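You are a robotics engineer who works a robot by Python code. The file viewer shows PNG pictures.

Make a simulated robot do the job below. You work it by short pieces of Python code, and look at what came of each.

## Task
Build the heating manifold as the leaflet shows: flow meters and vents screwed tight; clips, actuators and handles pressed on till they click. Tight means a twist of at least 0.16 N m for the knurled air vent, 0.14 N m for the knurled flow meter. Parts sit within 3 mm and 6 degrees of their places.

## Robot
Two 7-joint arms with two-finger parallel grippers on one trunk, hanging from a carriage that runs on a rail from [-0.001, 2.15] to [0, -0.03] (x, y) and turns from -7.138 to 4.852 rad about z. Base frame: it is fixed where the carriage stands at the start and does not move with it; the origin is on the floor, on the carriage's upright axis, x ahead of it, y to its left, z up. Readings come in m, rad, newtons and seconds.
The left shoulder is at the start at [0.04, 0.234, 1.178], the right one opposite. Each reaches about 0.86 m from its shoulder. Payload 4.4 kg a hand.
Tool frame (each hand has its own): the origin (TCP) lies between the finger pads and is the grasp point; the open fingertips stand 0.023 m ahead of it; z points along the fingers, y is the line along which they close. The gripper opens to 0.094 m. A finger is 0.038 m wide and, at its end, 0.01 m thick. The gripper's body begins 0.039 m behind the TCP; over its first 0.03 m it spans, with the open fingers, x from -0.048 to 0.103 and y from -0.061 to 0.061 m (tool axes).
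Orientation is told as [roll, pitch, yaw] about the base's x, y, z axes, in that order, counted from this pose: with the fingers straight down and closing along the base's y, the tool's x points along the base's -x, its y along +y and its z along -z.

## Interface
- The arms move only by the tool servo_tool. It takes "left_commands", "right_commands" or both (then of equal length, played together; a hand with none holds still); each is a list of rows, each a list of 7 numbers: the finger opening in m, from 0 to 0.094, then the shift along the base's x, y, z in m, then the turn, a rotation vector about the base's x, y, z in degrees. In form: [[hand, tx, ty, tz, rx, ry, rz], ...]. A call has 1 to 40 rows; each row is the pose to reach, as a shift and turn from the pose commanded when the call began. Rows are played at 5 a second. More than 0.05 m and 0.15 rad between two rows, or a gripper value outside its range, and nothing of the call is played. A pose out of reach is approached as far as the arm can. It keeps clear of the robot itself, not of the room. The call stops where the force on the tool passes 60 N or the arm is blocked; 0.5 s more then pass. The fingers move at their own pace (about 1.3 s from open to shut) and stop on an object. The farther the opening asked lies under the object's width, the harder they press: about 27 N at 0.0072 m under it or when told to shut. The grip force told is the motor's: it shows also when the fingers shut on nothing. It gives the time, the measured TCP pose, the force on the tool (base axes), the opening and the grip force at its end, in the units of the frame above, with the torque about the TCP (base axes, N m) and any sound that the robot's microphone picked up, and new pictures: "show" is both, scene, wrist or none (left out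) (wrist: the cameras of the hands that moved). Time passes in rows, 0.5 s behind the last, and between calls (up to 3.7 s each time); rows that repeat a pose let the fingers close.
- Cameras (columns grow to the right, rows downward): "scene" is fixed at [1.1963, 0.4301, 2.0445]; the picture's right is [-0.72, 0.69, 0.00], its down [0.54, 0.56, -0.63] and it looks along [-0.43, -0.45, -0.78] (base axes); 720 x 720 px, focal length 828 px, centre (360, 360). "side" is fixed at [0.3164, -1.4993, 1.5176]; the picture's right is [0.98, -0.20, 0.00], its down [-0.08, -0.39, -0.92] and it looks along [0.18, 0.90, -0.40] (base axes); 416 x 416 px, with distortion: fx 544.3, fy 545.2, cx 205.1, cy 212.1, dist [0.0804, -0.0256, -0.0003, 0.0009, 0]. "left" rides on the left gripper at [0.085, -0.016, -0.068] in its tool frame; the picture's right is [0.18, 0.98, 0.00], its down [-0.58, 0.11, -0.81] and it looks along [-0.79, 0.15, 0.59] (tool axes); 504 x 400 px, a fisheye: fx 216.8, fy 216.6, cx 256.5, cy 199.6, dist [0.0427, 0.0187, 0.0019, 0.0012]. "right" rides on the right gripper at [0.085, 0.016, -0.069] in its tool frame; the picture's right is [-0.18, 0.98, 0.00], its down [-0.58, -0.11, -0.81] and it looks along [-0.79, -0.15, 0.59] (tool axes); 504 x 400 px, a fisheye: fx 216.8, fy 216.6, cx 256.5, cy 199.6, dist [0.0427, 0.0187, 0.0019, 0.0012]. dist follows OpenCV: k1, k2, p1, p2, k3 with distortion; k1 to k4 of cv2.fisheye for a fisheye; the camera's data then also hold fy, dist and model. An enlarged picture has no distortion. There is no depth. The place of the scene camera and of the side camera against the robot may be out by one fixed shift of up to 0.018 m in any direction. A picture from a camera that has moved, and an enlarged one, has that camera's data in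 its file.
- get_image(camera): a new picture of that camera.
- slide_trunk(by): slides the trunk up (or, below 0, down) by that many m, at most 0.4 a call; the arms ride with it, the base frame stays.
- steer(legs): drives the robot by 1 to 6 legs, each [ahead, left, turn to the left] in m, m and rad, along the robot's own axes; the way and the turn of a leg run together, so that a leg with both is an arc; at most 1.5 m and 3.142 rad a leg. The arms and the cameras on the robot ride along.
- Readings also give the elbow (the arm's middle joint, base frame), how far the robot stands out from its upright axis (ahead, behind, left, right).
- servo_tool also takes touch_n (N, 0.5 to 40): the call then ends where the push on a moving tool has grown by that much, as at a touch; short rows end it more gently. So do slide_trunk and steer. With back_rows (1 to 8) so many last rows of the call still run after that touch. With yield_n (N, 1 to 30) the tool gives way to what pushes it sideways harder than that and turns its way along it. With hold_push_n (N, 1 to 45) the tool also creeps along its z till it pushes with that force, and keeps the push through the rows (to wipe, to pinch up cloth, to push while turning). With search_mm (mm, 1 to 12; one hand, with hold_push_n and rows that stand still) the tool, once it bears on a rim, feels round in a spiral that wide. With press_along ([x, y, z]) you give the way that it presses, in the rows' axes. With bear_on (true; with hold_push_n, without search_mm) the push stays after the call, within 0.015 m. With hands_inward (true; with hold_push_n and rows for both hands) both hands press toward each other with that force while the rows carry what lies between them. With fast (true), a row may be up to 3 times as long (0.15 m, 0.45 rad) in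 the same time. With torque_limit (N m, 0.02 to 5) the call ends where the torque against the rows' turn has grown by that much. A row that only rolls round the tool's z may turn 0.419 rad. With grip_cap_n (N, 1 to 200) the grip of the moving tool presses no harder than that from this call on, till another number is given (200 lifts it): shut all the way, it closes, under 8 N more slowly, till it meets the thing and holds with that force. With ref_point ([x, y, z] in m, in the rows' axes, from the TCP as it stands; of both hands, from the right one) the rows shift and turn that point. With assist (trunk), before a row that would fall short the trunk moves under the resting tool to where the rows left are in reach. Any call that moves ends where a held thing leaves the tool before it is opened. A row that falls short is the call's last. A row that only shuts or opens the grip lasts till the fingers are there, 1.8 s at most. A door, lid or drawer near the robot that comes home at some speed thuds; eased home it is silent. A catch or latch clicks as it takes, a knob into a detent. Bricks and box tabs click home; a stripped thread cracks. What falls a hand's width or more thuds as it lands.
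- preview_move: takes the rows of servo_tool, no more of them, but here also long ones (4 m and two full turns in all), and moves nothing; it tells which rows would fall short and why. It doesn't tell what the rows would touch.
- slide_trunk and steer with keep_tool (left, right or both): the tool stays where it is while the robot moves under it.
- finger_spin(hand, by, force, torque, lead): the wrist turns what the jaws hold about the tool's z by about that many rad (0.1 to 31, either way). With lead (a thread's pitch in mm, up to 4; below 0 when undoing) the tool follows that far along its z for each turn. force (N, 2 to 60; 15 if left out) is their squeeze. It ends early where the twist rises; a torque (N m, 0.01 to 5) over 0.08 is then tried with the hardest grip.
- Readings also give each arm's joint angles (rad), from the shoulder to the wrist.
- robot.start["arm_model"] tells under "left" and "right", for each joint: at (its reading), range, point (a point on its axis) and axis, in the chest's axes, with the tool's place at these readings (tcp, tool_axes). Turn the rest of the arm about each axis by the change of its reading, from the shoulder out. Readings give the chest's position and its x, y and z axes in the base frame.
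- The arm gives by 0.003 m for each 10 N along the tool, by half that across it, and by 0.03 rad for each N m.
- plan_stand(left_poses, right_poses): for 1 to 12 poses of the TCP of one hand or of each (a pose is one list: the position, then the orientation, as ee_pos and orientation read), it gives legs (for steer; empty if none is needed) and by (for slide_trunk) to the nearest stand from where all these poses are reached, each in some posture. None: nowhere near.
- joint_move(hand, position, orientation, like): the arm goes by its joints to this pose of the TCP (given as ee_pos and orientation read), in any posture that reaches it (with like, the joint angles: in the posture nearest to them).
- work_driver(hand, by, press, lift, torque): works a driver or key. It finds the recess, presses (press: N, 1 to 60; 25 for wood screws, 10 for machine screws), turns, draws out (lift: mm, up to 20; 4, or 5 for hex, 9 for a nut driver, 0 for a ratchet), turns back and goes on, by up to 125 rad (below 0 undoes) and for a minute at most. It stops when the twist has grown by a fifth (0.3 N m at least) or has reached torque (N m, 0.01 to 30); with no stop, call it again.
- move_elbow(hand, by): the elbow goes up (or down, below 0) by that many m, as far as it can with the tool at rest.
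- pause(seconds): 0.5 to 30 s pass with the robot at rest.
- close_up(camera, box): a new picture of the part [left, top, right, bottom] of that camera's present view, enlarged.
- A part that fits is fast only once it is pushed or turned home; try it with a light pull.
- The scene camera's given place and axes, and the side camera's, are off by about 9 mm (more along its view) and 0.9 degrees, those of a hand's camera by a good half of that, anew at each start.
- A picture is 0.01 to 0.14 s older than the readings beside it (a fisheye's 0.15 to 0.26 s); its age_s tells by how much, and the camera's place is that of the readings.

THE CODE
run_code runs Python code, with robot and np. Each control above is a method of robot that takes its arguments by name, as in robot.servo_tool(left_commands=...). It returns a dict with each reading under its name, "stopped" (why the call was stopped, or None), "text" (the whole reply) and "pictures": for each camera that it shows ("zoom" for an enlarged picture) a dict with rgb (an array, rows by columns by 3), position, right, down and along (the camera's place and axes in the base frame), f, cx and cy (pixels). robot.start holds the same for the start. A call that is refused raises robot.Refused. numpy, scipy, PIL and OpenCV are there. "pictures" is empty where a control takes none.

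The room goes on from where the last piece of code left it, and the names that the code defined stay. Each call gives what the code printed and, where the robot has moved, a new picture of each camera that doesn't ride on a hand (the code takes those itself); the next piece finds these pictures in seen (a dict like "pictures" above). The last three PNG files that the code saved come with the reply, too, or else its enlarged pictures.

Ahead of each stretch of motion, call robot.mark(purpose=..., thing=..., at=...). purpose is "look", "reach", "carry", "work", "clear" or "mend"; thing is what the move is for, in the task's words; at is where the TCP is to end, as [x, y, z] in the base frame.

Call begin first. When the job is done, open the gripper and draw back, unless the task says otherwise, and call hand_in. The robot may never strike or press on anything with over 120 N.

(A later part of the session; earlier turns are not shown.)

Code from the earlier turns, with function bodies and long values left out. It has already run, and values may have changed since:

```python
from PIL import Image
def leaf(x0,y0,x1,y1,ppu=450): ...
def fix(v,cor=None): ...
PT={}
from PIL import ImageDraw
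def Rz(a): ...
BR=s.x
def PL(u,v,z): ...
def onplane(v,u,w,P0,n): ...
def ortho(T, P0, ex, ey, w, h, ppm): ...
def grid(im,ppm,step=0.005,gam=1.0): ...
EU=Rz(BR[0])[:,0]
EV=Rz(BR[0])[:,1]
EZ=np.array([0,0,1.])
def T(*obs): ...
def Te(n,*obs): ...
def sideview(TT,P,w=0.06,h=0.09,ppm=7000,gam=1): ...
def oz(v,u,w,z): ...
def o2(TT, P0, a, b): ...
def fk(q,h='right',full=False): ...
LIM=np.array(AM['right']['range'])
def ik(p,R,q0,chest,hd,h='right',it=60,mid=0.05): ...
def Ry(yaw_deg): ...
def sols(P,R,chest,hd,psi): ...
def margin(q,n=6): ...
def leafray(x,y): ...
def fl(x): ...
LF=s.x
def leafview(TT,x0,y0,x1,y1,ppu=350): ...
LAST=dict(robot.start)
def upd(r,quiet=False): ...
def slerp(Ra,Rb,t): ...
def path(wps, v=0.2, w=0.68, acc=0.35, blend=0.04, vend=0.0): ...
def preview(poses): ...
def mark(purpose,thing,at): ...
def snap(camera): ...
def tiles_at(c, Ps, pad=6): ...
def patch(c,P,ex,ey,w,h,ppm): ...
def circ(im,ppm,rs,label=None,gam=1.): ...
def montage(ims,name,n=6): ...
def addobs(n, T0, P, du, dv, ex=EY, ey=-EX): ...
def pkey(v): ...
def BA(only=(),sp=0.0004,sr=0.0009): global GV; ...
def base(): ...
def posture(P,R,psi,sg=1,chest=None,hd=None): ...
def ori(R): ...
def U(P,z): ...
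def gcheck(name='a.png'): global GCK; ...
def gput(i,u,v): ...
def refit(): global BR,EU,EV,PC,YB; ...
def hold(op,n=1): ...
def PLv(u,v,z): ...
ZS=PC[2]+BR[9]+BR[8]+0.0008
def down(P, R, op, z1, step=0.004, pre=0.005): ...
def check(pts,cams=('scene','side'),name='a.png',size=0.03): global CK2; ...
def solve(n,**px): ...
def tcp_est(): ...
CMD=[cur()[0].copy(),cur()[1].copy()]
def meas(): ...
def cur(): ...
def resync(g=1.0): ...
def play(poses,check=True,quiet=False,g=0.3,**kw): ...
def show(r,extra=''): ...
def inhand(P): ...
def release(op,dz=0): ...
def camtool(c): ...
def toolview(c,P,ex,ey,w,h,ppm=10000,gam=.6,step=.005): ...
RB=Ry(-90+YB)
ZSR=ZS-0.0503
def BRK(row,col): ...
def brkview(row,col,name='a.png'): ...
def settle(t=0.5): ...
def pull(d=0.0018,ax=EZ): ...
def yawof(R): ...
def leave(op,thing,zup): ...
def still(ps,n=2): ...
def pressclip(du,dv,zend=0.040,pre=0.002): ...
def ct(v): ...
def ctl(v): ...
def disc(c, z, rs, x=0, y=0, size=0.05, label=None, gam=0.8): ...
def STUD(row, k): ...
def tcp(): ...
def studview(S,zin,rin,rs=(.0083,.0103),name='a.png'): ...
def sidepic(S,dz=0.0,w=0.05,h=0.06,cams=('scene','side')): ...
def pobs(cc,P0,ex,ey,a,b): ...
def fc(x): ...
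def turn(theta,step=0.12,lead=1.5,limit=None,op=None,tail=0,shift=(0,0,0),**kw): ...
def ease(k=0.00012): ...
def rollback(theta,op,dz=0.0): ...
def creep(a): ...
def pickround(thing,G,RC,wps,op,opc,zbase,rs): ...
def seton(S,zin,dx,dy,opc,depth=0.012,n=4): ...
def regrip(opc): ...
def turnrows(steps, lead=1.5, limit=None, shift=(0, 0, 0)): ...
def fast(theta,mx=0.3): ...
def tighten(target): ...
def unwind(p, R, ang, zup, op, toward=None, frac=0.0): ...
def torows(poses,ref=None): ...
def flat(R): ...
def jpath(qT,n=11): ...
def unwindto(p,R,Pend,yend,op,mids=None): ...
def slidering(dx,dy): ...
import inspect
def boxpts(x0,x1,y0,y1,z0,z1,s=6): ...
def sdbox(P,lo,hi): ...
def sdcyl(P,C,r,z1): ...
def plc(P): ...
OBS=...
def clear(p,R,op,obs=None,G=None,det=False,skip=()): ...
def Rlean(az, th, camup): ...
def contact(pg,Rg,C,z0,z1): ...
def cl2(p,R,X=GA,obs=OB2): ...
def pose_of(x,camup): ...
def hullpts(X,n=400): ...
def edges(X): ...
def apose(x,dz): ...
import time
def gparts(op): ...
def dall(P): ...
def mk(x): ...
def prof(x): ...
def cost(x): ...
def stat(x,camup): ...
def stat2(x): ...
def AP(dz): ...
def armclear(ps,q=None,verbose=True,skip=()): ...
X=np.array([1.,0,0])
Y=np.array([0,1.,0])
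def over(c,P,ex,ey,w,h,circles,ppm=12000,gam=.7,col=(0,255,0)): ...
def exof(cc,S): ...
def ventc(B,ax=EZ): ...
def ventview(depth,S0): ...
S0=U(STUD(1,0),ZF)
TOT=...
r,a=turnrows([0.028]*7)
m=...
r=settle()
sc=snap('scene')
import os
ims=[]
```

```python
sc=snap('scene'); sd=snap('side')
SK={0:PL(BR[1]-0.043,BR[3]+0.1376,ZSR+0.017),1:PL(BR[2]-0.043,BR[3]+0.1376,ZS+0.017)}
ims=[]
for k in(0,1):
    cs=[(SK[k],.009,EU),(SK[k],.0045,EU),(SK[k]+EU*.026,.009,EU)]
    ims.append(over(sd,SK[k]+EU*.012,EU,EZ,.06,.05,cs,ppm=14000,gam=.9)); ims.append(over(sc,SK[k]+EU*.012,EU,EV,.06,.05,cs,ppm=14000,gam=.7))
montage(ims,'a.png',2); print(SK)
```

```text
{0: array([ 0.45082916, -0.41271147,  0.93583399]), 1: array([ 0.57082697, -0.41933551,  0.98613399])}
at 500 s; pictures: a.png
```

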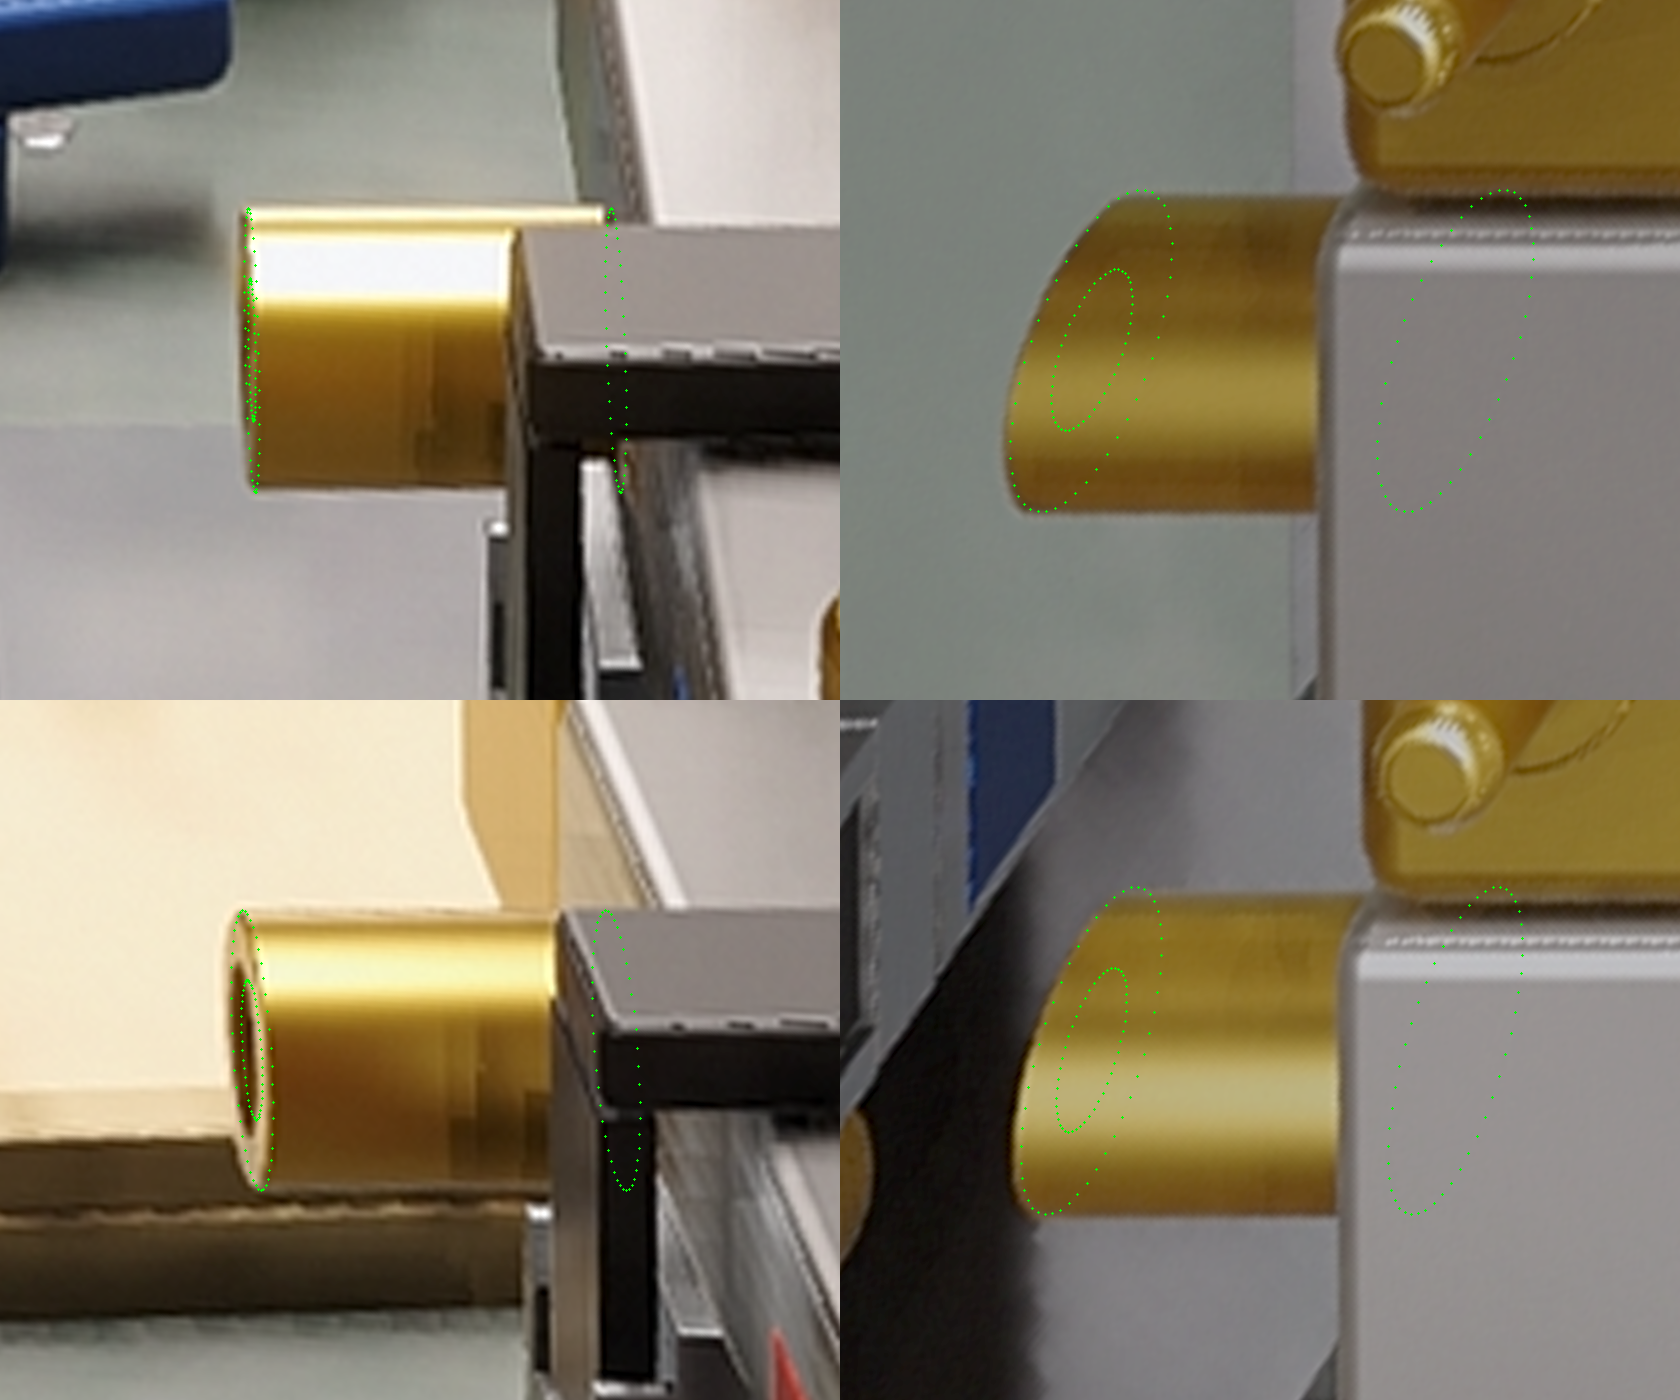

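```python
def sdcylu(P,C,r,L):
    d=P-C; a=np.hypot(d@EV,d[:,2])-r; u=d@EU; b=np.maximum(-u,u-L); return np.hypot(np.maximum(a,0),np.maximum(b,0))+np.minimum(np.maximum(a,b),0)
OBS['sock']=lambda P:np.minimum(sdcylu(P,SK[0],.009,.026),sdcylu(P,SK[1],.009,.026))
OBS['fpil']=lambda P:np.minimum(*[sdbox(plc(P),[0.0305,BR[3]+s-0.0135,0.8],[0.0895,BR[3]+s+0.0135,1.011]) for s in(-0.1,0.1)])
OBS['rpil']=lambda P:np.minimum(*[sdbox(plc(P),[-0.0897,BR[3]+s-0.0135,0.8],[-0.0307,BR[3]+s+0.0135,0.961]) for s in(-0.1,0.1)])
OBS['tray']=lambda P:np.minimum(sdbox(P,[0.415,-0.245,0.8],[0.875,0.317,0.8955]),sdcyl(P,PT['h1'],.012,0.902))
OBS['gA']=lambda P:sdcyl(P,PT['gA'],.018,0.9175); OBS['gB']=lambda P:sdcyl(P,PT['gB'],.018,0.9265)
OBS['hb']=lambda P:sdbox(P,[0.405,-0.299,0.8],[0.466,-0.275,0.90])
def Rg_(a,d,th):
    t=np.radians(th); z=np.cos(t)*a-np.sin(t)*d; x=np.sin(t)*a+np.cos(t)*d; return np.stack([x,np.cross(z,x),z],1)
def azv(a): return np.array([np.cos(np.radians(a)),np.sin(np.radians(a)),0])
DAZ={'gA':122.8,'gB':114.0}
def f3(c): return ' '.join('%.0f:%s-%s'%(a,b[:3],c_) for a,b,c_ in c[:3])
for th in(35,40,45):
  for xh,zh in((4,16),(0,17)):
    HT=np.array([xh,0,zh])/1000; print('th',th,xh,zh)
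    for n in('gB','gA'):
        Rp=Rg_(-EZ,azv(DAZ[n]),th); print('   pick',n,f3(clear(PT[n]-EZ*0.0065-Rp@HT,Rp,0.048,det=True,skip=('gB',n))))
    Rf=Rg_(EU,EZ,th)
    for k in(1,0):
        for du,op in((-0.031,0.036),(0,0.044)): print('   sock',k,du,f3(clear(SK[k]+EU*(du-0.0065)-Rf@HT,Rf,op,det=True)))
th=40; HT=np.array([.004,0,.016]); Rf=Rg_(EU,EZ,th); ch,hd=base()
for k in(1,0):
    for du in(-0.033,0):
        Pq=SK[k]+EU*(du-0.0065)-Rf@HT
        for psi in(0,30,60,90,120,150):
            o=posture(Pq,Rf,psi)
            if o and o[2]<0.002: print(k,du,psi,round(o[0],2),np.round(o[1],2),np.round(o[3],2))
```

```text
th 35 4 16
   pick gB 10:fin-tray 27:fin-hb 27:fin-table
   pick gA 6:fin-tray 14:fin-ret 18:fin-table
   sock 1 -0.031 4:fin-rpil 15:fin-ret 15:fin-spin
   sock 1 0 6:fin-fpil 13:fin-sock 16:dar-rpil
   sock 0 -0.031 26:fin-sock 35:fin-table 37:fin-rpil
   sock 0 0 6:fin-rpil 13:fin-sock 16:fin-ret
th 35 0 17
   pick gB 8:fin-tray 26:fin-table 28:fin-hb
   pick gA 3:fin-tray 16:fin-ret 17:fin-table
   sock 1 -0.031 7:fin-rpil 18:fin-spin 19:fin-ret
   sock 1 0 4:fin-fpil 13:fin-sock 15:fin-flow
   sock 0 -0.031 25:fin-sock 35:fin-rpil 39:fin-table
   sock 0 0 4:fin-rpil 13:fin-sock 15:fin-ret
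th 40 4 16
   pick gB 9:fin-tray 23:cam-tray 27:fin-table
   pick gA 6:fin-tray 14:cam-tray 14:fin-ret
   sock 1 -0.031 3:fin-rpil 15:fin-ret 17:fin-spin
   sock 1 0 5:fin-fpil 13:fin-sock 16:fin-flow
   sock 0 -0.031 25:fin-sock 36:fin-table 36:fin-rpil
   sock 0 0 5:fin-rpil 13:fin-sock 16:fin-ret
th 40 0 17
   pick gB 7:fin-tray 21:cam-tray 25:fin-table
   pick gA 3:fin-tray 12:cam-tray 16:fin-table
   sock 1 -0.031 7:fin-rpil 19:fin-ret 20:fin-spin
   sock 1 0 3:fin-fpil 13:fin-sock 14:fin-flow
   sock 0 -0.031 24:fin-sock 34:fin-rpil 39:fin-table
   sock 0 0 3:fin-rpil 13:fin-sock 14:fin-ret
th 45 4 16
   pick gB 9:fin-tray 10:cam-tray 26:fin-table
   pick gA 1:cam-tray 6:fin-tray 15:fin-ret
   sock 1 -0.031 4:fin-rpil 14:fin-ret 19:fin-spin
   sock 1 0 4:fin-fpil 13:fin-sock 15:fin-flow
   sock 0 -0.031 24:fin-sock 36:fin-rpil 37:fin-table
   sock 0 0 4:fin-rpil 13:fin-sock 15:fin-ret
th 45 0 17
   pick gB 6:fin-tray 8:cam-tray 24:fin-table
   pick gA -1:cam-tray 3:fin-tray 15:fin-table
   sock 1 -0.031 8:fin-rpil 18:fin-ret 22:fin-spin
   sock 1 0 2:fin-fpil 13:fin-flow 13:fin-sock
   sock 0 -0.031 23:fin-sock 33:fin-rpil 40:fin-table
   sock 0 0 2:fin-rpil 13:fin-ret 13:fin-sock
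1 -0.033 0 0.12 [ 1.21  0.58  2.19  2.25 -0.31 -1.89  1.12] [ 0.55 -0.13  1.15]
1 -0.033 30 -0.0 [-0.51  0.08  1.39  2.25  0.75 -1.27  3.  ] [ 0.11 -0.33  0.95]
1 -0.033 60 0.27 [-0.33  0.06  1.5   2.25 -2.43  1.41 -0.3 ] [ 0.15 -0.28  0.92]
1 -0.033 150 -0.15 [-1.15  0.31  1.07  2.25 -2.51  0.76  0.55] [ 0.08 -0.48  1.12]
1 0 0 0.2 [ 1.21  0.54  2.14  2.18 -0.3  -1.8   1.21] [ 0.55 -0.11  1.15]
1 0 30 0.33 [ 1.59  0.74  2.16  2.18 -0.52 -1.64  0.83] [ 0.57 -0.17  1.26]
1 0 60 0.33 [-0.25  0.12  1.48  2.18 -2.49  1.43 -0.32] [ 0.19 -0.28  0.92]
1 0 90 0.07 [ 0.37  0.17  1.82  2.18 -2.79  1.78 -0.93] [ 0.35 -0.14  0.93]
1 0 150 -0.09 [-1.15  0.41  1.06  2.18 -2.53  0.76  0.62] [ 0.11 -0.5   1.12]
0 -0.033 0 0.04 [-0.88 -0.23  1.22  2.32  0.88 -0.83  2.96] [-0.04 -0.32  1.03]
0 -0.033 30 0.1 [-0.82 -0.26  1.28  2.32  0.9  -0.9   2.9 ] [-0.04 -0.3   1.01]
0 -0.033 60 0.1 [-0.62 -0.3   1.45  2.32 -2.21  1.07 -0.4 ] [-0.01 -0.26  0.97]
0 0 0 -0.0 [-0.81 -0.15  1.24  2.29  0.83 -0.9   3.  ] [-0.01 -0.33  1.01]
0 0 30 0.05 [-0.76 -0.17  1.28  2.29  0.84 -0.95  2.95] [-0.   -0.32  0.99]
0 0 60 0.19 [-0.54 -0.22  1.46  2.29 -2.28  1.13 -0.38] [ 0.03 -0.26  0.95]
at 500 s; pictures: none, as the robot has not moved
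```

```python
th=38; HT=np.array([.003,0,.016]); Rf=Rg_(EU,EZ,th)
RP={n:Rg_(-EZ,azv(DAZ[n]),th) for n in DAZ}; GP={n:PT[n]-EZ*0.0065-RP[n]@HT for n in DAZ}
T={'gB':(GP['gB'],RP['gB']),'gA':(GP['gA'],RP['gA']),'s1':(SK[1]-EU*0.0065-Rf@HT,Rf),'s0pre':(SK[0]-EU*0.042-Rf@HT,Rf),'s0up':(SK[0]-EU*0.05-Rf@HT+EZ*0.06,Rf),
 'aA':(U(PT['aA'],0.925),Ry(-90)),'aC':(U(PT['aC'],0.935),Ry(-60)),'aCup':(U(PT['aC'],1.0),Ry(-60)),'st1':(U(STUD(0,1),1.0),RB),'st3':(U(STUD(0,3),1.05),RB),'hb':(np.array([0.4355,-0.287,0.91]),Ry(0)),'hr':(np.array([0.487,0.16,0.92]),Ry(-45)),'sp0':(PL(BR[1],BR[3]+.186,1.02),RB)}
ch,hd=base(); print(ch,hd,LAST['left_ee_pos'])
def elbowout(P,R,ch,h):
    best=None
    sh=ch+Rz(h)@np.array([0.04,-0.234,0]); d=P-R[:,2]*.162-sh; L=np.linalg.norm(d)
    for q7 in(-2,0,2):
        q0=[1.6,np.clip(h-np.arctan2(d[1],d[0])+np.arccos(min(1,L/0.72)),0,2.5),-1.8,2*np.arccos(min(.99,L/0.72)),-1.6,1.2,q7]
        q,err,el=ik(P,R,q0,ch,h,it=25,mid=0.0)
        if best is None or err<best[1]-1e-4: best=(q,err,el)
    return best
for h in(0.2,0.3,0.4):
    c2=np.r_[np.array([0,-0.028])+(Rz(h-hd)@(ch-[0,-0.028,0]))[:2],ch[2]]; print('heading',h)
    for n,(P,R) in T.items():
        q,err,el=elbowout(P,R,c2,h); print('   ',n,np.round(q,2),round(err*1000),np.round(el,2))
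```

```text
[-0.0006 -0.027   1.2725] 0.7935303651442688 [0.4271, 0.4468, 1.2383]
heading 0.2
    gB [ 1.38  0.77 -2.01  2.07 -2.22  1.78 -0.34] 0 [ 0.41 -0.43  1.2 ]
    gA [ 1.41  0.86 -2.02  1.9  -2.34  1.58 -0.68] 0 [ 0.39 -0.46  1.22]
    s1 [ 1.37  1.5  -1.93  2.07 -2.86  0.77  1.6 ] 31 [ 0.21 -0.6   1.25]
    s0pre [ 2.42  2.57 -2.57  2.37 -2.85  0.89  0.53] 102 [-0.05 -0.5   1.03]
    s0up [ 2.45  2.57 -2.57  2.49 -2.71  1.06  0.47] 14 [-0.04 -0.5   1.02]
    aA [ 1.34  0.64 -1.76  0.69 -1.43  1.22 -1.33] 0 [ 0.43 -0.38  1.19]
    aC [ 1.34 -0.28 -1.82  0.43 -1.5   1.3  -1.15] 23 [ 0.39 -0.05  1.18]
    aCup [ 1.43 -0.31 -1.77  0.42 -1.49  1.39 -1.16] 0 [ 0.39 -0.04  1.22]
    st1 [ 1.54  1.62 -1.86  1.54 -1.56  1.25 -1.39] 0 [ 0.17 -0.61  1.26]
    st3 [ 1.61  1.58 -1.78  1.83 -1.62  1.41 -1.06] 0 [ 0.19 -0.61  1.27]
    hb [ 1.38  1.18 -1.99  2.1  -1.97  1.11 -1.92] 0 [ 0.31 -0.55  1.23]
    hr [ 1.4  -0.02 -1.91  1.26 -1.63  1.21 -0.84] 0 [ 0.44 -0.14  1.2 ]
    sp0 [ 1.57  1.36 -1.83  1.99 -1.68  1.33 -0.68] 0 [ 0.26 -0.58  1.26]
heading 0.3
    gB [ 1.35  0.89 -1.99  2.14 -2.24  1.8  -0.3 ] 0 [ 0.42 -0.43  1.2 ]
    gA [ 1.38  1.   -2.01  1.98 -2.37  1.6  -0.64] 0 [ 0.41 -0.46  1.22]
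    s1 [ 2.07  1.73 -2.57  2.11 -2.86  0.77  1.47] 17 [ 0.19 -0.6   1.23]
    s0pre [ 2.25  2.57 -2.57  2.37 -2.86  0.8   0.66] 32 [-0.04 -0.51  1.06]
    s0up [ 2.13  2.48 -2.47  2.51 -2.81  0.9   0.75] 0 [-0.04 -0.54  1.1 ]
    aA [ 1.35  0.83 -1.79  0.87 -1.43  1.18 -1.24] 0 [ 0.44 -0.41  1.21]
    aC [ 1.36 -0.14 -1.8   0.58 -1.52  1.28 -1.06] 0 [ 0.42 -0.05  1.19]
    aCup [ 1.47 -0.08 -1.79  0.74 -1.49  1.36 -0.98] 0 [ 0.44 -0.07  1.23]
    st1 [ 1.55  1.78 -1.87  1.58 -1.57  1.25 -1.41] 0 [ 0.17 -0.61  1.26]
    st3 [ 1.59  1.74 -1.76  1.88 -1.63  1.41 -1.07] 0 [ 0.19 -0.61  1.27]
    hb [ 1.37  1.33 -2.01  2.16 -2.    1.09 -1.89] 0 [ 0.32 -0.55  1.24]
    hr [ 1.41  0.11 -1.9   1.37 -1.66  1.2  -0.76] 0 [ 0.46 -0.14  1.2 ]
    sp0 [ 1.56  1.52 -1.84  2.05 -1.7   1.33 -0.68] 0 [ 0.26 -0.58  1.26]
heading 0.4
    gB [ 1.32  1.02 -1.99  2.21 -2.26  1.8  -0.25] 0 [ 0.44 -0.43  1.21]
    gA [ 1.35  1.14 -2.    2.05 -2.39  1.6  -0.61] 0 [ 0.42 -0.46  1.22]
    s1 [ 2.43  2.26 -2.56  2.15 -2.71  0.92  0.76] 0 [ 0.13 -0.55  1.08]
    s0pre [ 2.1   2.57 -2.54  2.38 -2.86  0.73  0.73] 33 [-0.02 -0.53  1.1 ]
    s0up [ 1.96  2.57 -2.37  2.51 -2.85  0.8   0.82] 5 [-0.04 -0.54  1.14]
    aA [ 1.36  1.01 -1.82  1.01 -1.43  1.15 -1.19] 0 [ 0.45 -0.42  1.22]
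    aC [ 1.39  0.06 -1.82  0.83 -1.53  1.25 -0.91] 0 [ 0.46 -0.08  1.2 ]
    aCup [ 1.49  0.11 -1.8   0.94 -1.49  1.33 -0.86] 0 [ 0.48 -0.09  1.24]
    st1 [ 1.56  1.93 -1.88  1.61 -1.58  1.25 -1.44] 0 [ 0.17 -0.6   1.26]
    st3 [ 1.57  1.9  -1.74  1.92 -1.63  1.41 -1.1 ] 0 [ 0.18 -0.6   1.27]
    hb [ 1.37  1.47 -2.05  2.21 -2.04  1.06 -1.86] 0 [ 0.33 -0.54  1.24]
    hr [ 1.42  0.25 -1.9   1.47 -1.69  1.19 -0.68] 0 [ 0.49 -0.14  1.21]
    sp0 [ 1.56  1.69 -1.84  2.1  -1.71  1.33 -0.69] 0 [ 0.26 -0.58  1.26]
at 500 s; pictures: none, as the robot has not moved
```

```python
def eo(P,R,ch,h,q7s=(-1,1)):
    best=None
    sh=ch+Rz(h)@np.array([0.04,-0.234,0]); d=P-R[:,2]*.162-sh; L=np.linalg.norm(d)
    for q7 in q7s:
        q0=[1.6,np.clip(h-np.arctan2(d[1],d[0])+np.arccos(min(1,L/0.72)),0,2.5),-1.8,2*np.arccos(min(.99,L/0.72)),-1.6,1.0,q7]
        q,err,el=ik(P,R,q0,ch,h,it=14,mid=0.0); m=np.minimum(q-LIM[:,0],LIM[:,1]-q); m[3]=min(m[3],q[3]-0.25); m=min(m.min(),q[5]-0.1)-50*err
        if best is None or m>best[0]: best=(m,q,err,el)
    return best
T['aA']=(U(PT['aA'],0.925)+np.array([-0.005,0,0]),Rlean(170,0,0)); T['sp1']=(PL(BR[2],BR[3]+.186,1.03),RB)
res=[]; t0=time.time()
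for h in(0.0,0.15,0.3):
  for y0 in(0.0,0.06,0.12):
    for z in(1.12,1.19,1.27):
        c2=np.array([0,y0,z]); ms={n:eo(P,R,c2,h,(1,) if n[0]=='s' and n[1] in'01' else(-1,))[0] for n,(P,R) in T.items()}
        g=min(ms[k] for k in('gB','gA','s1','s0pre','s0up')); res.append((g,h,y0,z,min(ms.values()),min(ms,key=ms.get),{k:round(v,2) for k,v in ms.items() if v<0.3}))
res.sort(key=lambda a:-a[0]); print(time.time()-t0)
for r_ in res[:14]: print(np.round(r_[:5],2),r_[5],{k:float(v) for k,v in r_[6].items()})
```

```text
4.612264156341553
[ 0.27  0.    0.12  1.12 -4.06] aA {'gB': 0.28, 's0up': 0.27, 'aA': -4.06, 'st3': 0.27}
[ 0.26  0.15  0.12  1.19 -1.65] aA {'gB': 0.29, 's0up': 0.26, 'aA': -1.65}
[ 0.21  0.    0.12  1.19 -4.46] aA {'s0pre': 0.21, 'aA': -4.46}
[ 0.17  0.15  0.12  1.12 -0.57] aA {'gB': 0.17, 's0pre': 0.27, 's0up': 0.23, 'aA': -0.57, 'st3': 0.18, 'sp0': 0.28}
[ 0.16  0.3   0.12  1.27 -0.66] aA {'s1': 0.27, 's0pre': 0.19, 's0up': 0.16, 'aA': -0.66}
[0.14 0.3  0.12 1.19 0.05] aA {'gB': 0.2, 's0pre': 0.18, 's0up': 0.14, 'aA': 0.05}
[ 0.12  0.    0.06  1.12 -0.65] aA {'gB': 0.27, 's0pre': 0.16, 's0up': 0.12, 'aA': -0.65, 'aC': 0.13, 'aCup': 0.13, 'st3': 0.27}
[0.11 0.3  0.12 1.12 0.08] aA {'gB': 0.11, 's0pre': 0.16, 's0up': 0.13, 'aA': 0.08, 'st3': 0.16, 'sp0': 0.25, 'sp1': 0.28}
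[0.1  0.15 0.06 1.19 0.1 ] s0up {'gB': 0.26, 's0pre': 0.1, 's0up': 0.1, 'aA': 0.12}
[0.08 0.3  0.06 1.19 0.08] s0up {'gB': 0.19, 's0pre': 0.17, 's0up': 0.08, 'aA': 0.23}
[0.07 0.15 0.06 1.12 0.07] s0up {'gB': 0.16, 's0pre': 0.11, 's0up': 0.07, 'aA': 0.16, 'st3': 0.19}
[ 0.06  0.15  0.12  1.27 -4.09] aA {'s1': 0.16, 's0pre': 0.06, 's0up': 0.3, 'aA': -4.09}
[0.04 0.3  0.06 1.12 0.04] s0up {'gB': 0.07, 'gA': 0.28, 's0pre': 0.09, 's0up': 0.04, 'aA': 0.26, 'st3': 0.16, 'hb': 0.25, 'sp0': 0.25, 'sp1': 0.29}
[0.03 0.3  0.06 1.27 0.03] s0pre {'s1': 0.04, 's0pre': 0.03, 's0up': 0.16, 'aA': 0.16}
at 500 s; pictures: none, as the robot has not moved
```

```python
p,R=cur(); W=np.array([0.535,-0.40,1.105]); mark('reach','gauge',GP['gB'])
ps=path([(U(p,1.125),R,0.044,.03),([0.55,-0.55,1.125],Ry(-100),0.046,.06),(W,Ry(-80),0.048)]); armclear(ps)
r=play(ps)
dy=0.148; hm=hd-0.5*(hd-0.2)
r=robot.steer(legs=[[float(dy*np.sin(hm)/0.985),float(dy*np.cos(hm)/0.985),float(0.2-hd)]],keep_tool='both'); upd(r,True); show(r); print(base(),r['left_ee_pos'],r['right_elbow']); print(r['text'][-500:])
```

```text
6 fin-v1 a111 q7 -1.4 ez 1.24 e0 | 6 fin-v1 a130 q7 -1.4 ez 1.24 e0 | 24 fin-v1 a161 q7 -1.4 ez 1.26 e0 | 44 fin-v1 a184 q7 -1.3 ez 1.27 e0 | 41 fin-fm a181 q7 -1.3 ez 1.27 e0 | 36 fin-fm a180 q7 -1.3 ez 1.26 e0 | 36 fin-fm a182 q7 -1.3 ez 1.26 e0 | 36 fin-fm a182 q7 -1.3 ez 1.26 e0 | 35 fin-fm a180 q7 -1.3 ez 1.26 e0 | 36 fin-fm a179 q7 -1.3 ez 1.25 e0 | 54 fin-fm a182 q7 -1.3 ez 1.25 e0 | 73 fin-fm a186 q7 -1.2 ez 1.25 e0 | 76 fin-spin a190 q7 -1.2 ez 1.25 e0 | 75 fin-spin a192 q7 -1.2 ez 1.25 e0
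t503.7 p [0.5365, -0.401, 1.1055] o [ -0.1   0.  -79.4] err [ 1.5 -1.   0.5] [-0.   0.1  0.6] F [-1.0, 0.0, 0.1] M [0.02, 0.02, 0.0] op 0.0477 g 0.1 q [ 1.65  2.33 -1.59  2.06 -1.6   1.63 -1.23] elz 1.2495 | stop: 
t509.3 p [0.5327, -0.4032, 1.106] o [  0.2   0.  -79.8]  F [-0.6, 0.6, -0.1] M [0.0, -0.01, 0.02] op 0.0477 g 0.0 q [ 1.63  1.51 -1.64  1.57 -1.57  1.55 -1.49] elz 1.2744 | stop: 
(array([0.0009, 0.1187, 1.2723]), np.float64(0.1962580824036076)) [0.4271, 0.4444, 1.2376] [0.2132, -0.457, 1.2744]
: [0.003, 0.0, -1.392]
right_force: [-0.6, 0.6, -0.1]
right_wrist_torque: [0.0, -0.01, 0.02]
right_opening: 0.0477
right_grip_force: 0.0
right_joint angles: [1.627, 1.51, -1.644, 1.571, -1.567, 1.553, -1.494]
right_elbow: [0.2132, -0.457, 1.2744]
trunk travel left (down, up): [-0.569, 0.201]
robot x, y, heading: [-0.0014, 0.1171, 0.2]
stands out: [0.533, 0.094, 0.562, 0.681]
chest position: [0.0009, 0.1187, 1.2723]
chest axes: [[0.9808, 0.195, 0.0001], [-0.195, 0.9808, 0.0], [-0.0001, 0.0, 1.0]]
at 509 s; pictures: scene, side
```

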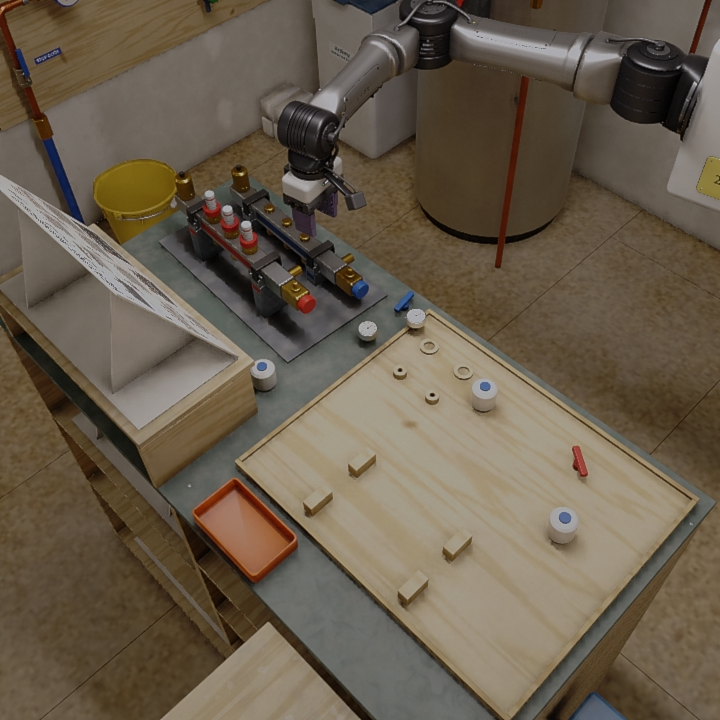

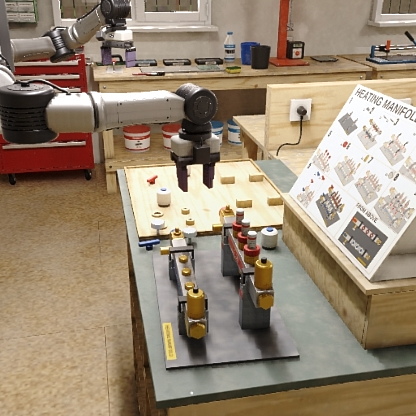

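```python
r=robot.slide_trunk(by=-0.08,keep_tool='both'); upd(r,True); show(r); print(base(),r['left_ee_pos'],r['right_elbow'])
c=snap('right'); CMD[0]=(meas()[0]+camtool(c)[0])/2; CMD[1]=meas()[1]; print(cur()[0])
p,R=cur(); n='gB'
def hov(n,d): return GP[n]+EZ*d
ps=path([(hov(n,0.075),RP[n],0.05,.03),(hov(n,0.03),RP[n],0.05)]); print(len(ps)); q=armclear(ps); print(np.round(q,2))
P1=SK[1]-EU*0.0365-Rf@HT
wp=[(hov(n,0.075),RP[n],0.05,.03),(GP[n],RP[n],0.05,0),(hov(n,0.11),RP[n],0.05,.04),(P1+EZ*0.06-EU*0.01,Rf,0.036,.03),(P1,Rf,0.036,0),(P1+EU*.03,Rf,0.036)]
ps2=path(wp); print(len(ps2)); q=armclear(ps2); print(np.round(q,2)); print(preview(ps2[:40]))
```

```text
t511.1 p [0.5324, -0.4029, 1.1063] o [  0.1   0.  -79.8]  F [0.4, 0.8, -0.4] M [0.03, -0.03, -0.03] op 0.0477 g 0.0 q [ 1.68  1.49 -1.48  1.55 -1.57  1.77 -1.49] elz 1.2037 | stop: 
(array([0.0004, 0.1205, 1.1934]), np.float64(0.1962580824036076)) [0.4271, 0.4445, 1.2375] [0.2184, -0.4548, 1.2037]
[ 0.53322227 -0.40286829  1.10606099]
10
76 fin-spin a194 q7 -1.5 ez 1.20 e0 | 72 fin-spin a202 q7 -1.4 ez 1.20 e0 | 70 fin-spin a205 q7 -1.3 ez 1.20 e0 | 70 fin-flow a207 q7 -1.2 ez 1.20 e0 | 72 fin-ret a209 q7 -1.1 ez 1.19 e0 | 71 fin-gB a199 q7 -1.0 ez 1.19 e0 | 50 fin-gB a181 q7 -0.9 ez 1.18 e0 | 29 fin-gB a162 q7 -0.8 ez 1.17 e0 | 16 fin-gB a150 q7 -0.8 ez 1.17 e0 | 12 fin-gB a145 q7 -0.8 ez 1.17 e0
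[ 1.42  1.28 -1.75  2.28 -2.28  1.84 -0.79]
33
75 fin-spin a194 q7 -1.5 ez 1.20 e0 | 71 fin-spin a203 q7 -1.4 ez 1.20 e0 | 70 fin-spin a205 q7 -1.3 ez 1.20 e0 | 70 fin-flow a207 q7 -1.2 ez 1.20 e0 | 72 fin-ret a209 q7 -1.1 ez 1.19 e0 | 71 fin-gB a199 q7 -1.0 ez 1.19 e0 | 44 fin-gB a176 q7 -0.8 ez 1.18 e0 | 10 fin-gB a143 q7 -0.8 ez 1.17 e0 | 7 fin-gB a129 q7 -0.8 ez 1.16 e0 | 30 fin-gB a163 q7 -0.8 ez 1.17 e0 | 68 fin-gB a197 q7 -0.8 ez 1.19 e0 | 87 fin-gB a217 q7 -0.8 ez 1.19 e0 | 85 fin-gB a219 q7 -0.7 ez 1.19 e0 | 84 fin-gB a221 q7 -0.7 ez 1.19 e0 | 83 fin-ret a222 q7 -0.6 ez 1.19 e0 | 77 fin-ret a220 q7 -0.6 ez 1.19 e0 | 72 fin-ret a217 q7 -0.5 ez 1.19 e0 | 68 fin-ret a213 q7 -0.4 ez 1.19 e0 | 64 fin-ret a208 q7 -0.3 ez 1.19 e0 | 61 fin-ret a202 q7 -0.3 ez 1.19 e0 | 56 fin-spin a198 q7 -0.2 ez 1.19 e0 | 51 fin-spin a194 q7 -0.1 ez 1.19 e0 | 48 fin-spin a190 q7 -0.0 ez 1.19 e0 | 45 fin-spin a187 q7 0.0 ez 1.19 e0 | 44 fin-spin a184 q7 0.1 ez 1.19 e0 | 45 fin-spin a182 q7 0.2 ez 1.19 e0 | 47 fin-spin a179 q7 0.3 ez 1.18 e0 | 52 fin-spin a175 q7 0.5 ez 1.18 e0 | 47 fin-spin a156 q7 0.6 ez 1.18 e0 | 17 fin-rpil a123 q7 0.7 ez 1.17 e0 | 11 fin-rpil a106 q7 0.7 ez 1.17 e0 | 9 fin-sock a101 q7 0.7 ez 1.18 e0 | 5 fin-fpil a99 q7 0.7 ez 1.18 e0
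[ 1.7   1.78 -1.96  1.87 -2.26  0.53  0.75]
every row is in reach
at 511 s; pictures: scene, side
```

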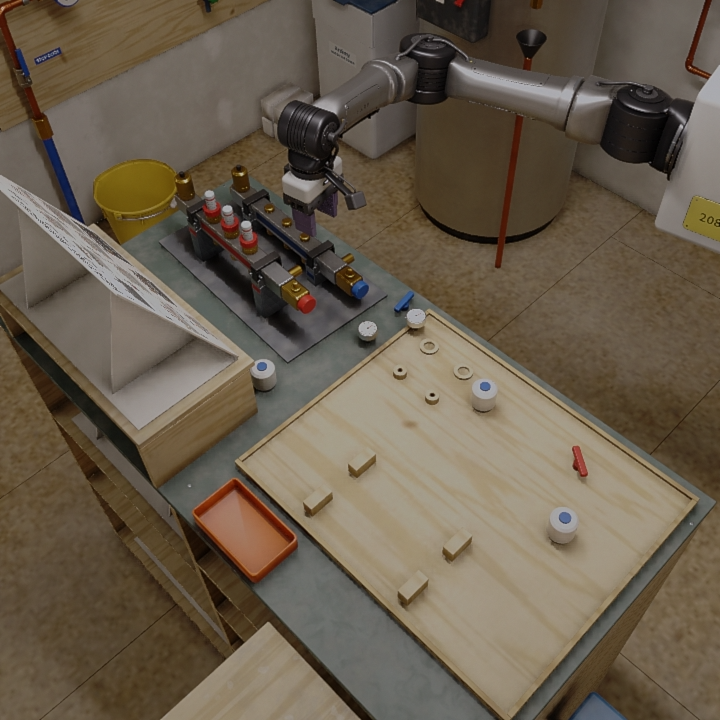

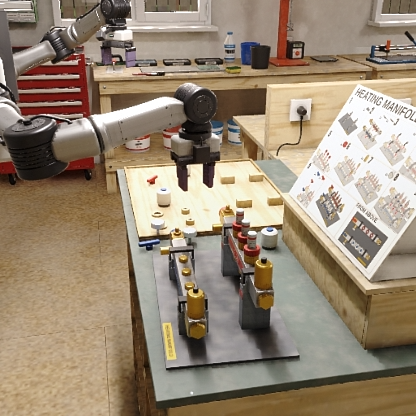

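```python
mark('reach','gauge',GP[n])
r=play(still(ps))
def gaugec(F,a): return [(F,.0175,a),(F+a*.013,.018,a),(F+a*.039,.004,a)]
c,p=tcp(); sc=snap('scene'); sd=snap('side'); Fp=PT[n]; dd=azv(DAZ[n]); ee=np.cross(dd,EZ)
def overpts(c,P,ex,ey,w,h,pts,circles=(),ppm=9000,gam=.8):
    im=Image.fromarray(over(c,P,ex,ey,w,h,circles,ppm=ppm,gam=gam)); d=ImageDraw.Draw(im); C=fix(c)['position']; nn=np.cross(ex,ey)
    for W in pts:
        I=C+(W-C)*((P-C)@nn)/((W-C)@nn); u=(I-P)@ex*ppm+im.width/2; v=im.height/2-(I-P)@ey*ppm; d.ellipse([u-1.5,v-1.5,u+1.5,v+1.5],fill=(0,255,255))
    return np.array(im)
def padpts(op):
    h=op*500; return np.array([[x,s*h,23] for s in(-1,1) for x in np.linspace(-19,19,11)]+[[x,s*h,z] for s in(-1,1) for x in(-19,19) for z in np.linspace(-10,23,10)])/1000
pts=p+padpts(0.05)@cur()[1].T
ims=[overpts(c,Fp,exof(c,Fp),EZ,.07,.085,pts,gaugec(Fp,-EZ)),overpts(sc,Fp+EZ*.01,exof(sc,Fp),EZ,.07,.1,pts,gaugec(Fp,-EZ)),overpts(sd,Fp+EZ*.01,exof(sd,Fp),EZ,.07,.1,pts,gaugec(Fp,-EZ))]
montage(ims,'a.png',3); print(p,hov(n,.03))
```

```text
t513.6 p [0.4644, -0.2243, 0.9632] o [  0.1 -38.  -66.1] err [ 1.6 -0.  -1. ] [ 0.  -0.1 -0. ] F [-0.6, -0.4, 0.1] M [0.05, 0.02, -0.02] op 0.0492 g 0.0 q [ 1.43  1.28 -1.76  2.27 -2.27  1.83 -0.78] elz 1.168 | stop: 
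    >> {'left_mean force': [0.24, 0.05, 0.1], 'right_mean force': [-0.41, 0.06, 0.15]}
[ 0.4636517  -0.22449319  0.96360064] [ 0.46282359 -0.22425448  0.96417088]
at 514 s; pictures: scene, side, a.png
```

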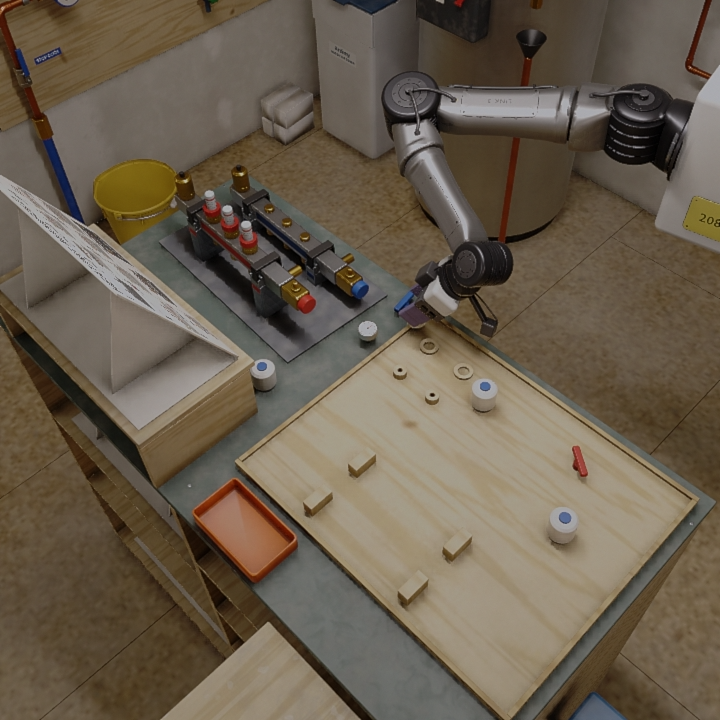

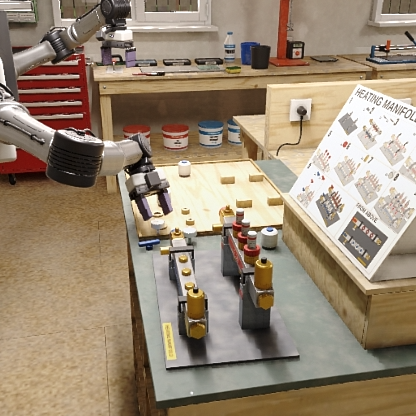

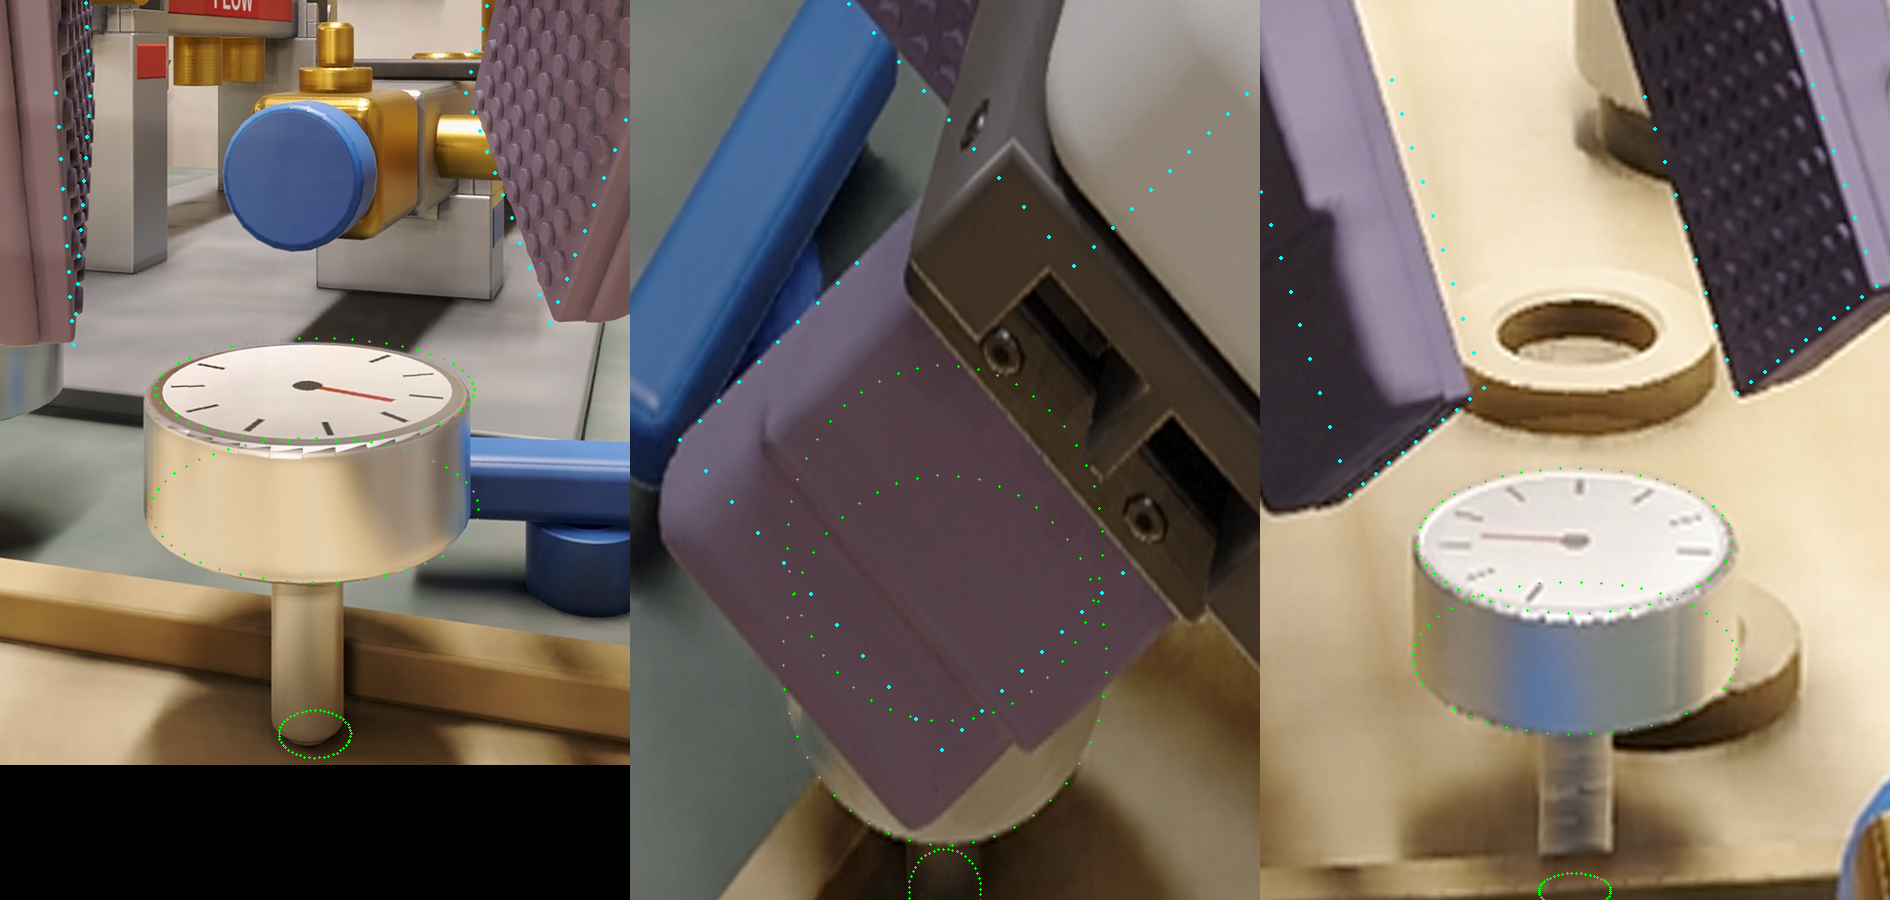

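```python
p,R=cur(); G1=U(p,GP[n][2])
ps=path([(G1,R,0.047)],v=0.06,acc=0.2)
r=play(ps+[(G1,R,0.047),(G1,R,0.022),(G1,R,0.022)],g=0.2)
c,p=tcp(); sd=snap('side')
def gview(c,dz=0.0):
    # tool-frame view across the stem: up is towards the dial
    p,R=camtool(c); t=np.radians(th); a=R@np.array([np.sin(t),0,np.cos(t)]); Hc=p+R@HT; F=Hc-a*.0065
    return over(c,Hc+a*.016,R[:,1],-a,.06,.075,gaugec(F,a),ppm=12000,gam=.85)
pc,Rc=cur(); Hc=p+Rc@HT
montage([gview(c),overpts(sd,Fp+EZ*-.01,exof(sd,Fp),EZ,.07,.075,p+padpts(0.035)@Rc.T,gaugec(Fp,-EZ),ppm=12000)],'a.png',2); print(Hc,PT[n]-EZ*.0065)
```

```text
t516.0 p [0.463, -0.2264, 0.9346] o [ -0.2 -38.  -66. ] err [-0.3 -2.1  0.4] [-0.1  0.2 -0.1] F [-0.6, 0.4, 0.7] M [0.03, -0.03, 0.03] op 0.0347 g 26.5 q [ 1.4   1.26 -1.82  2.24 -2.32  1.78 -0.74] elz 1.1619 | stop: 
    >> {'left_mean force': [0.12, 0.26, 0.21], 'right_mean force': [0.47, 0.2, -0.26]}
[ 0.46629754 -0.2320937   0.91970827] [ 0.46586864 -0.23109378  0.91971573]
at 516 s; pictures: scene, side, a.png
```

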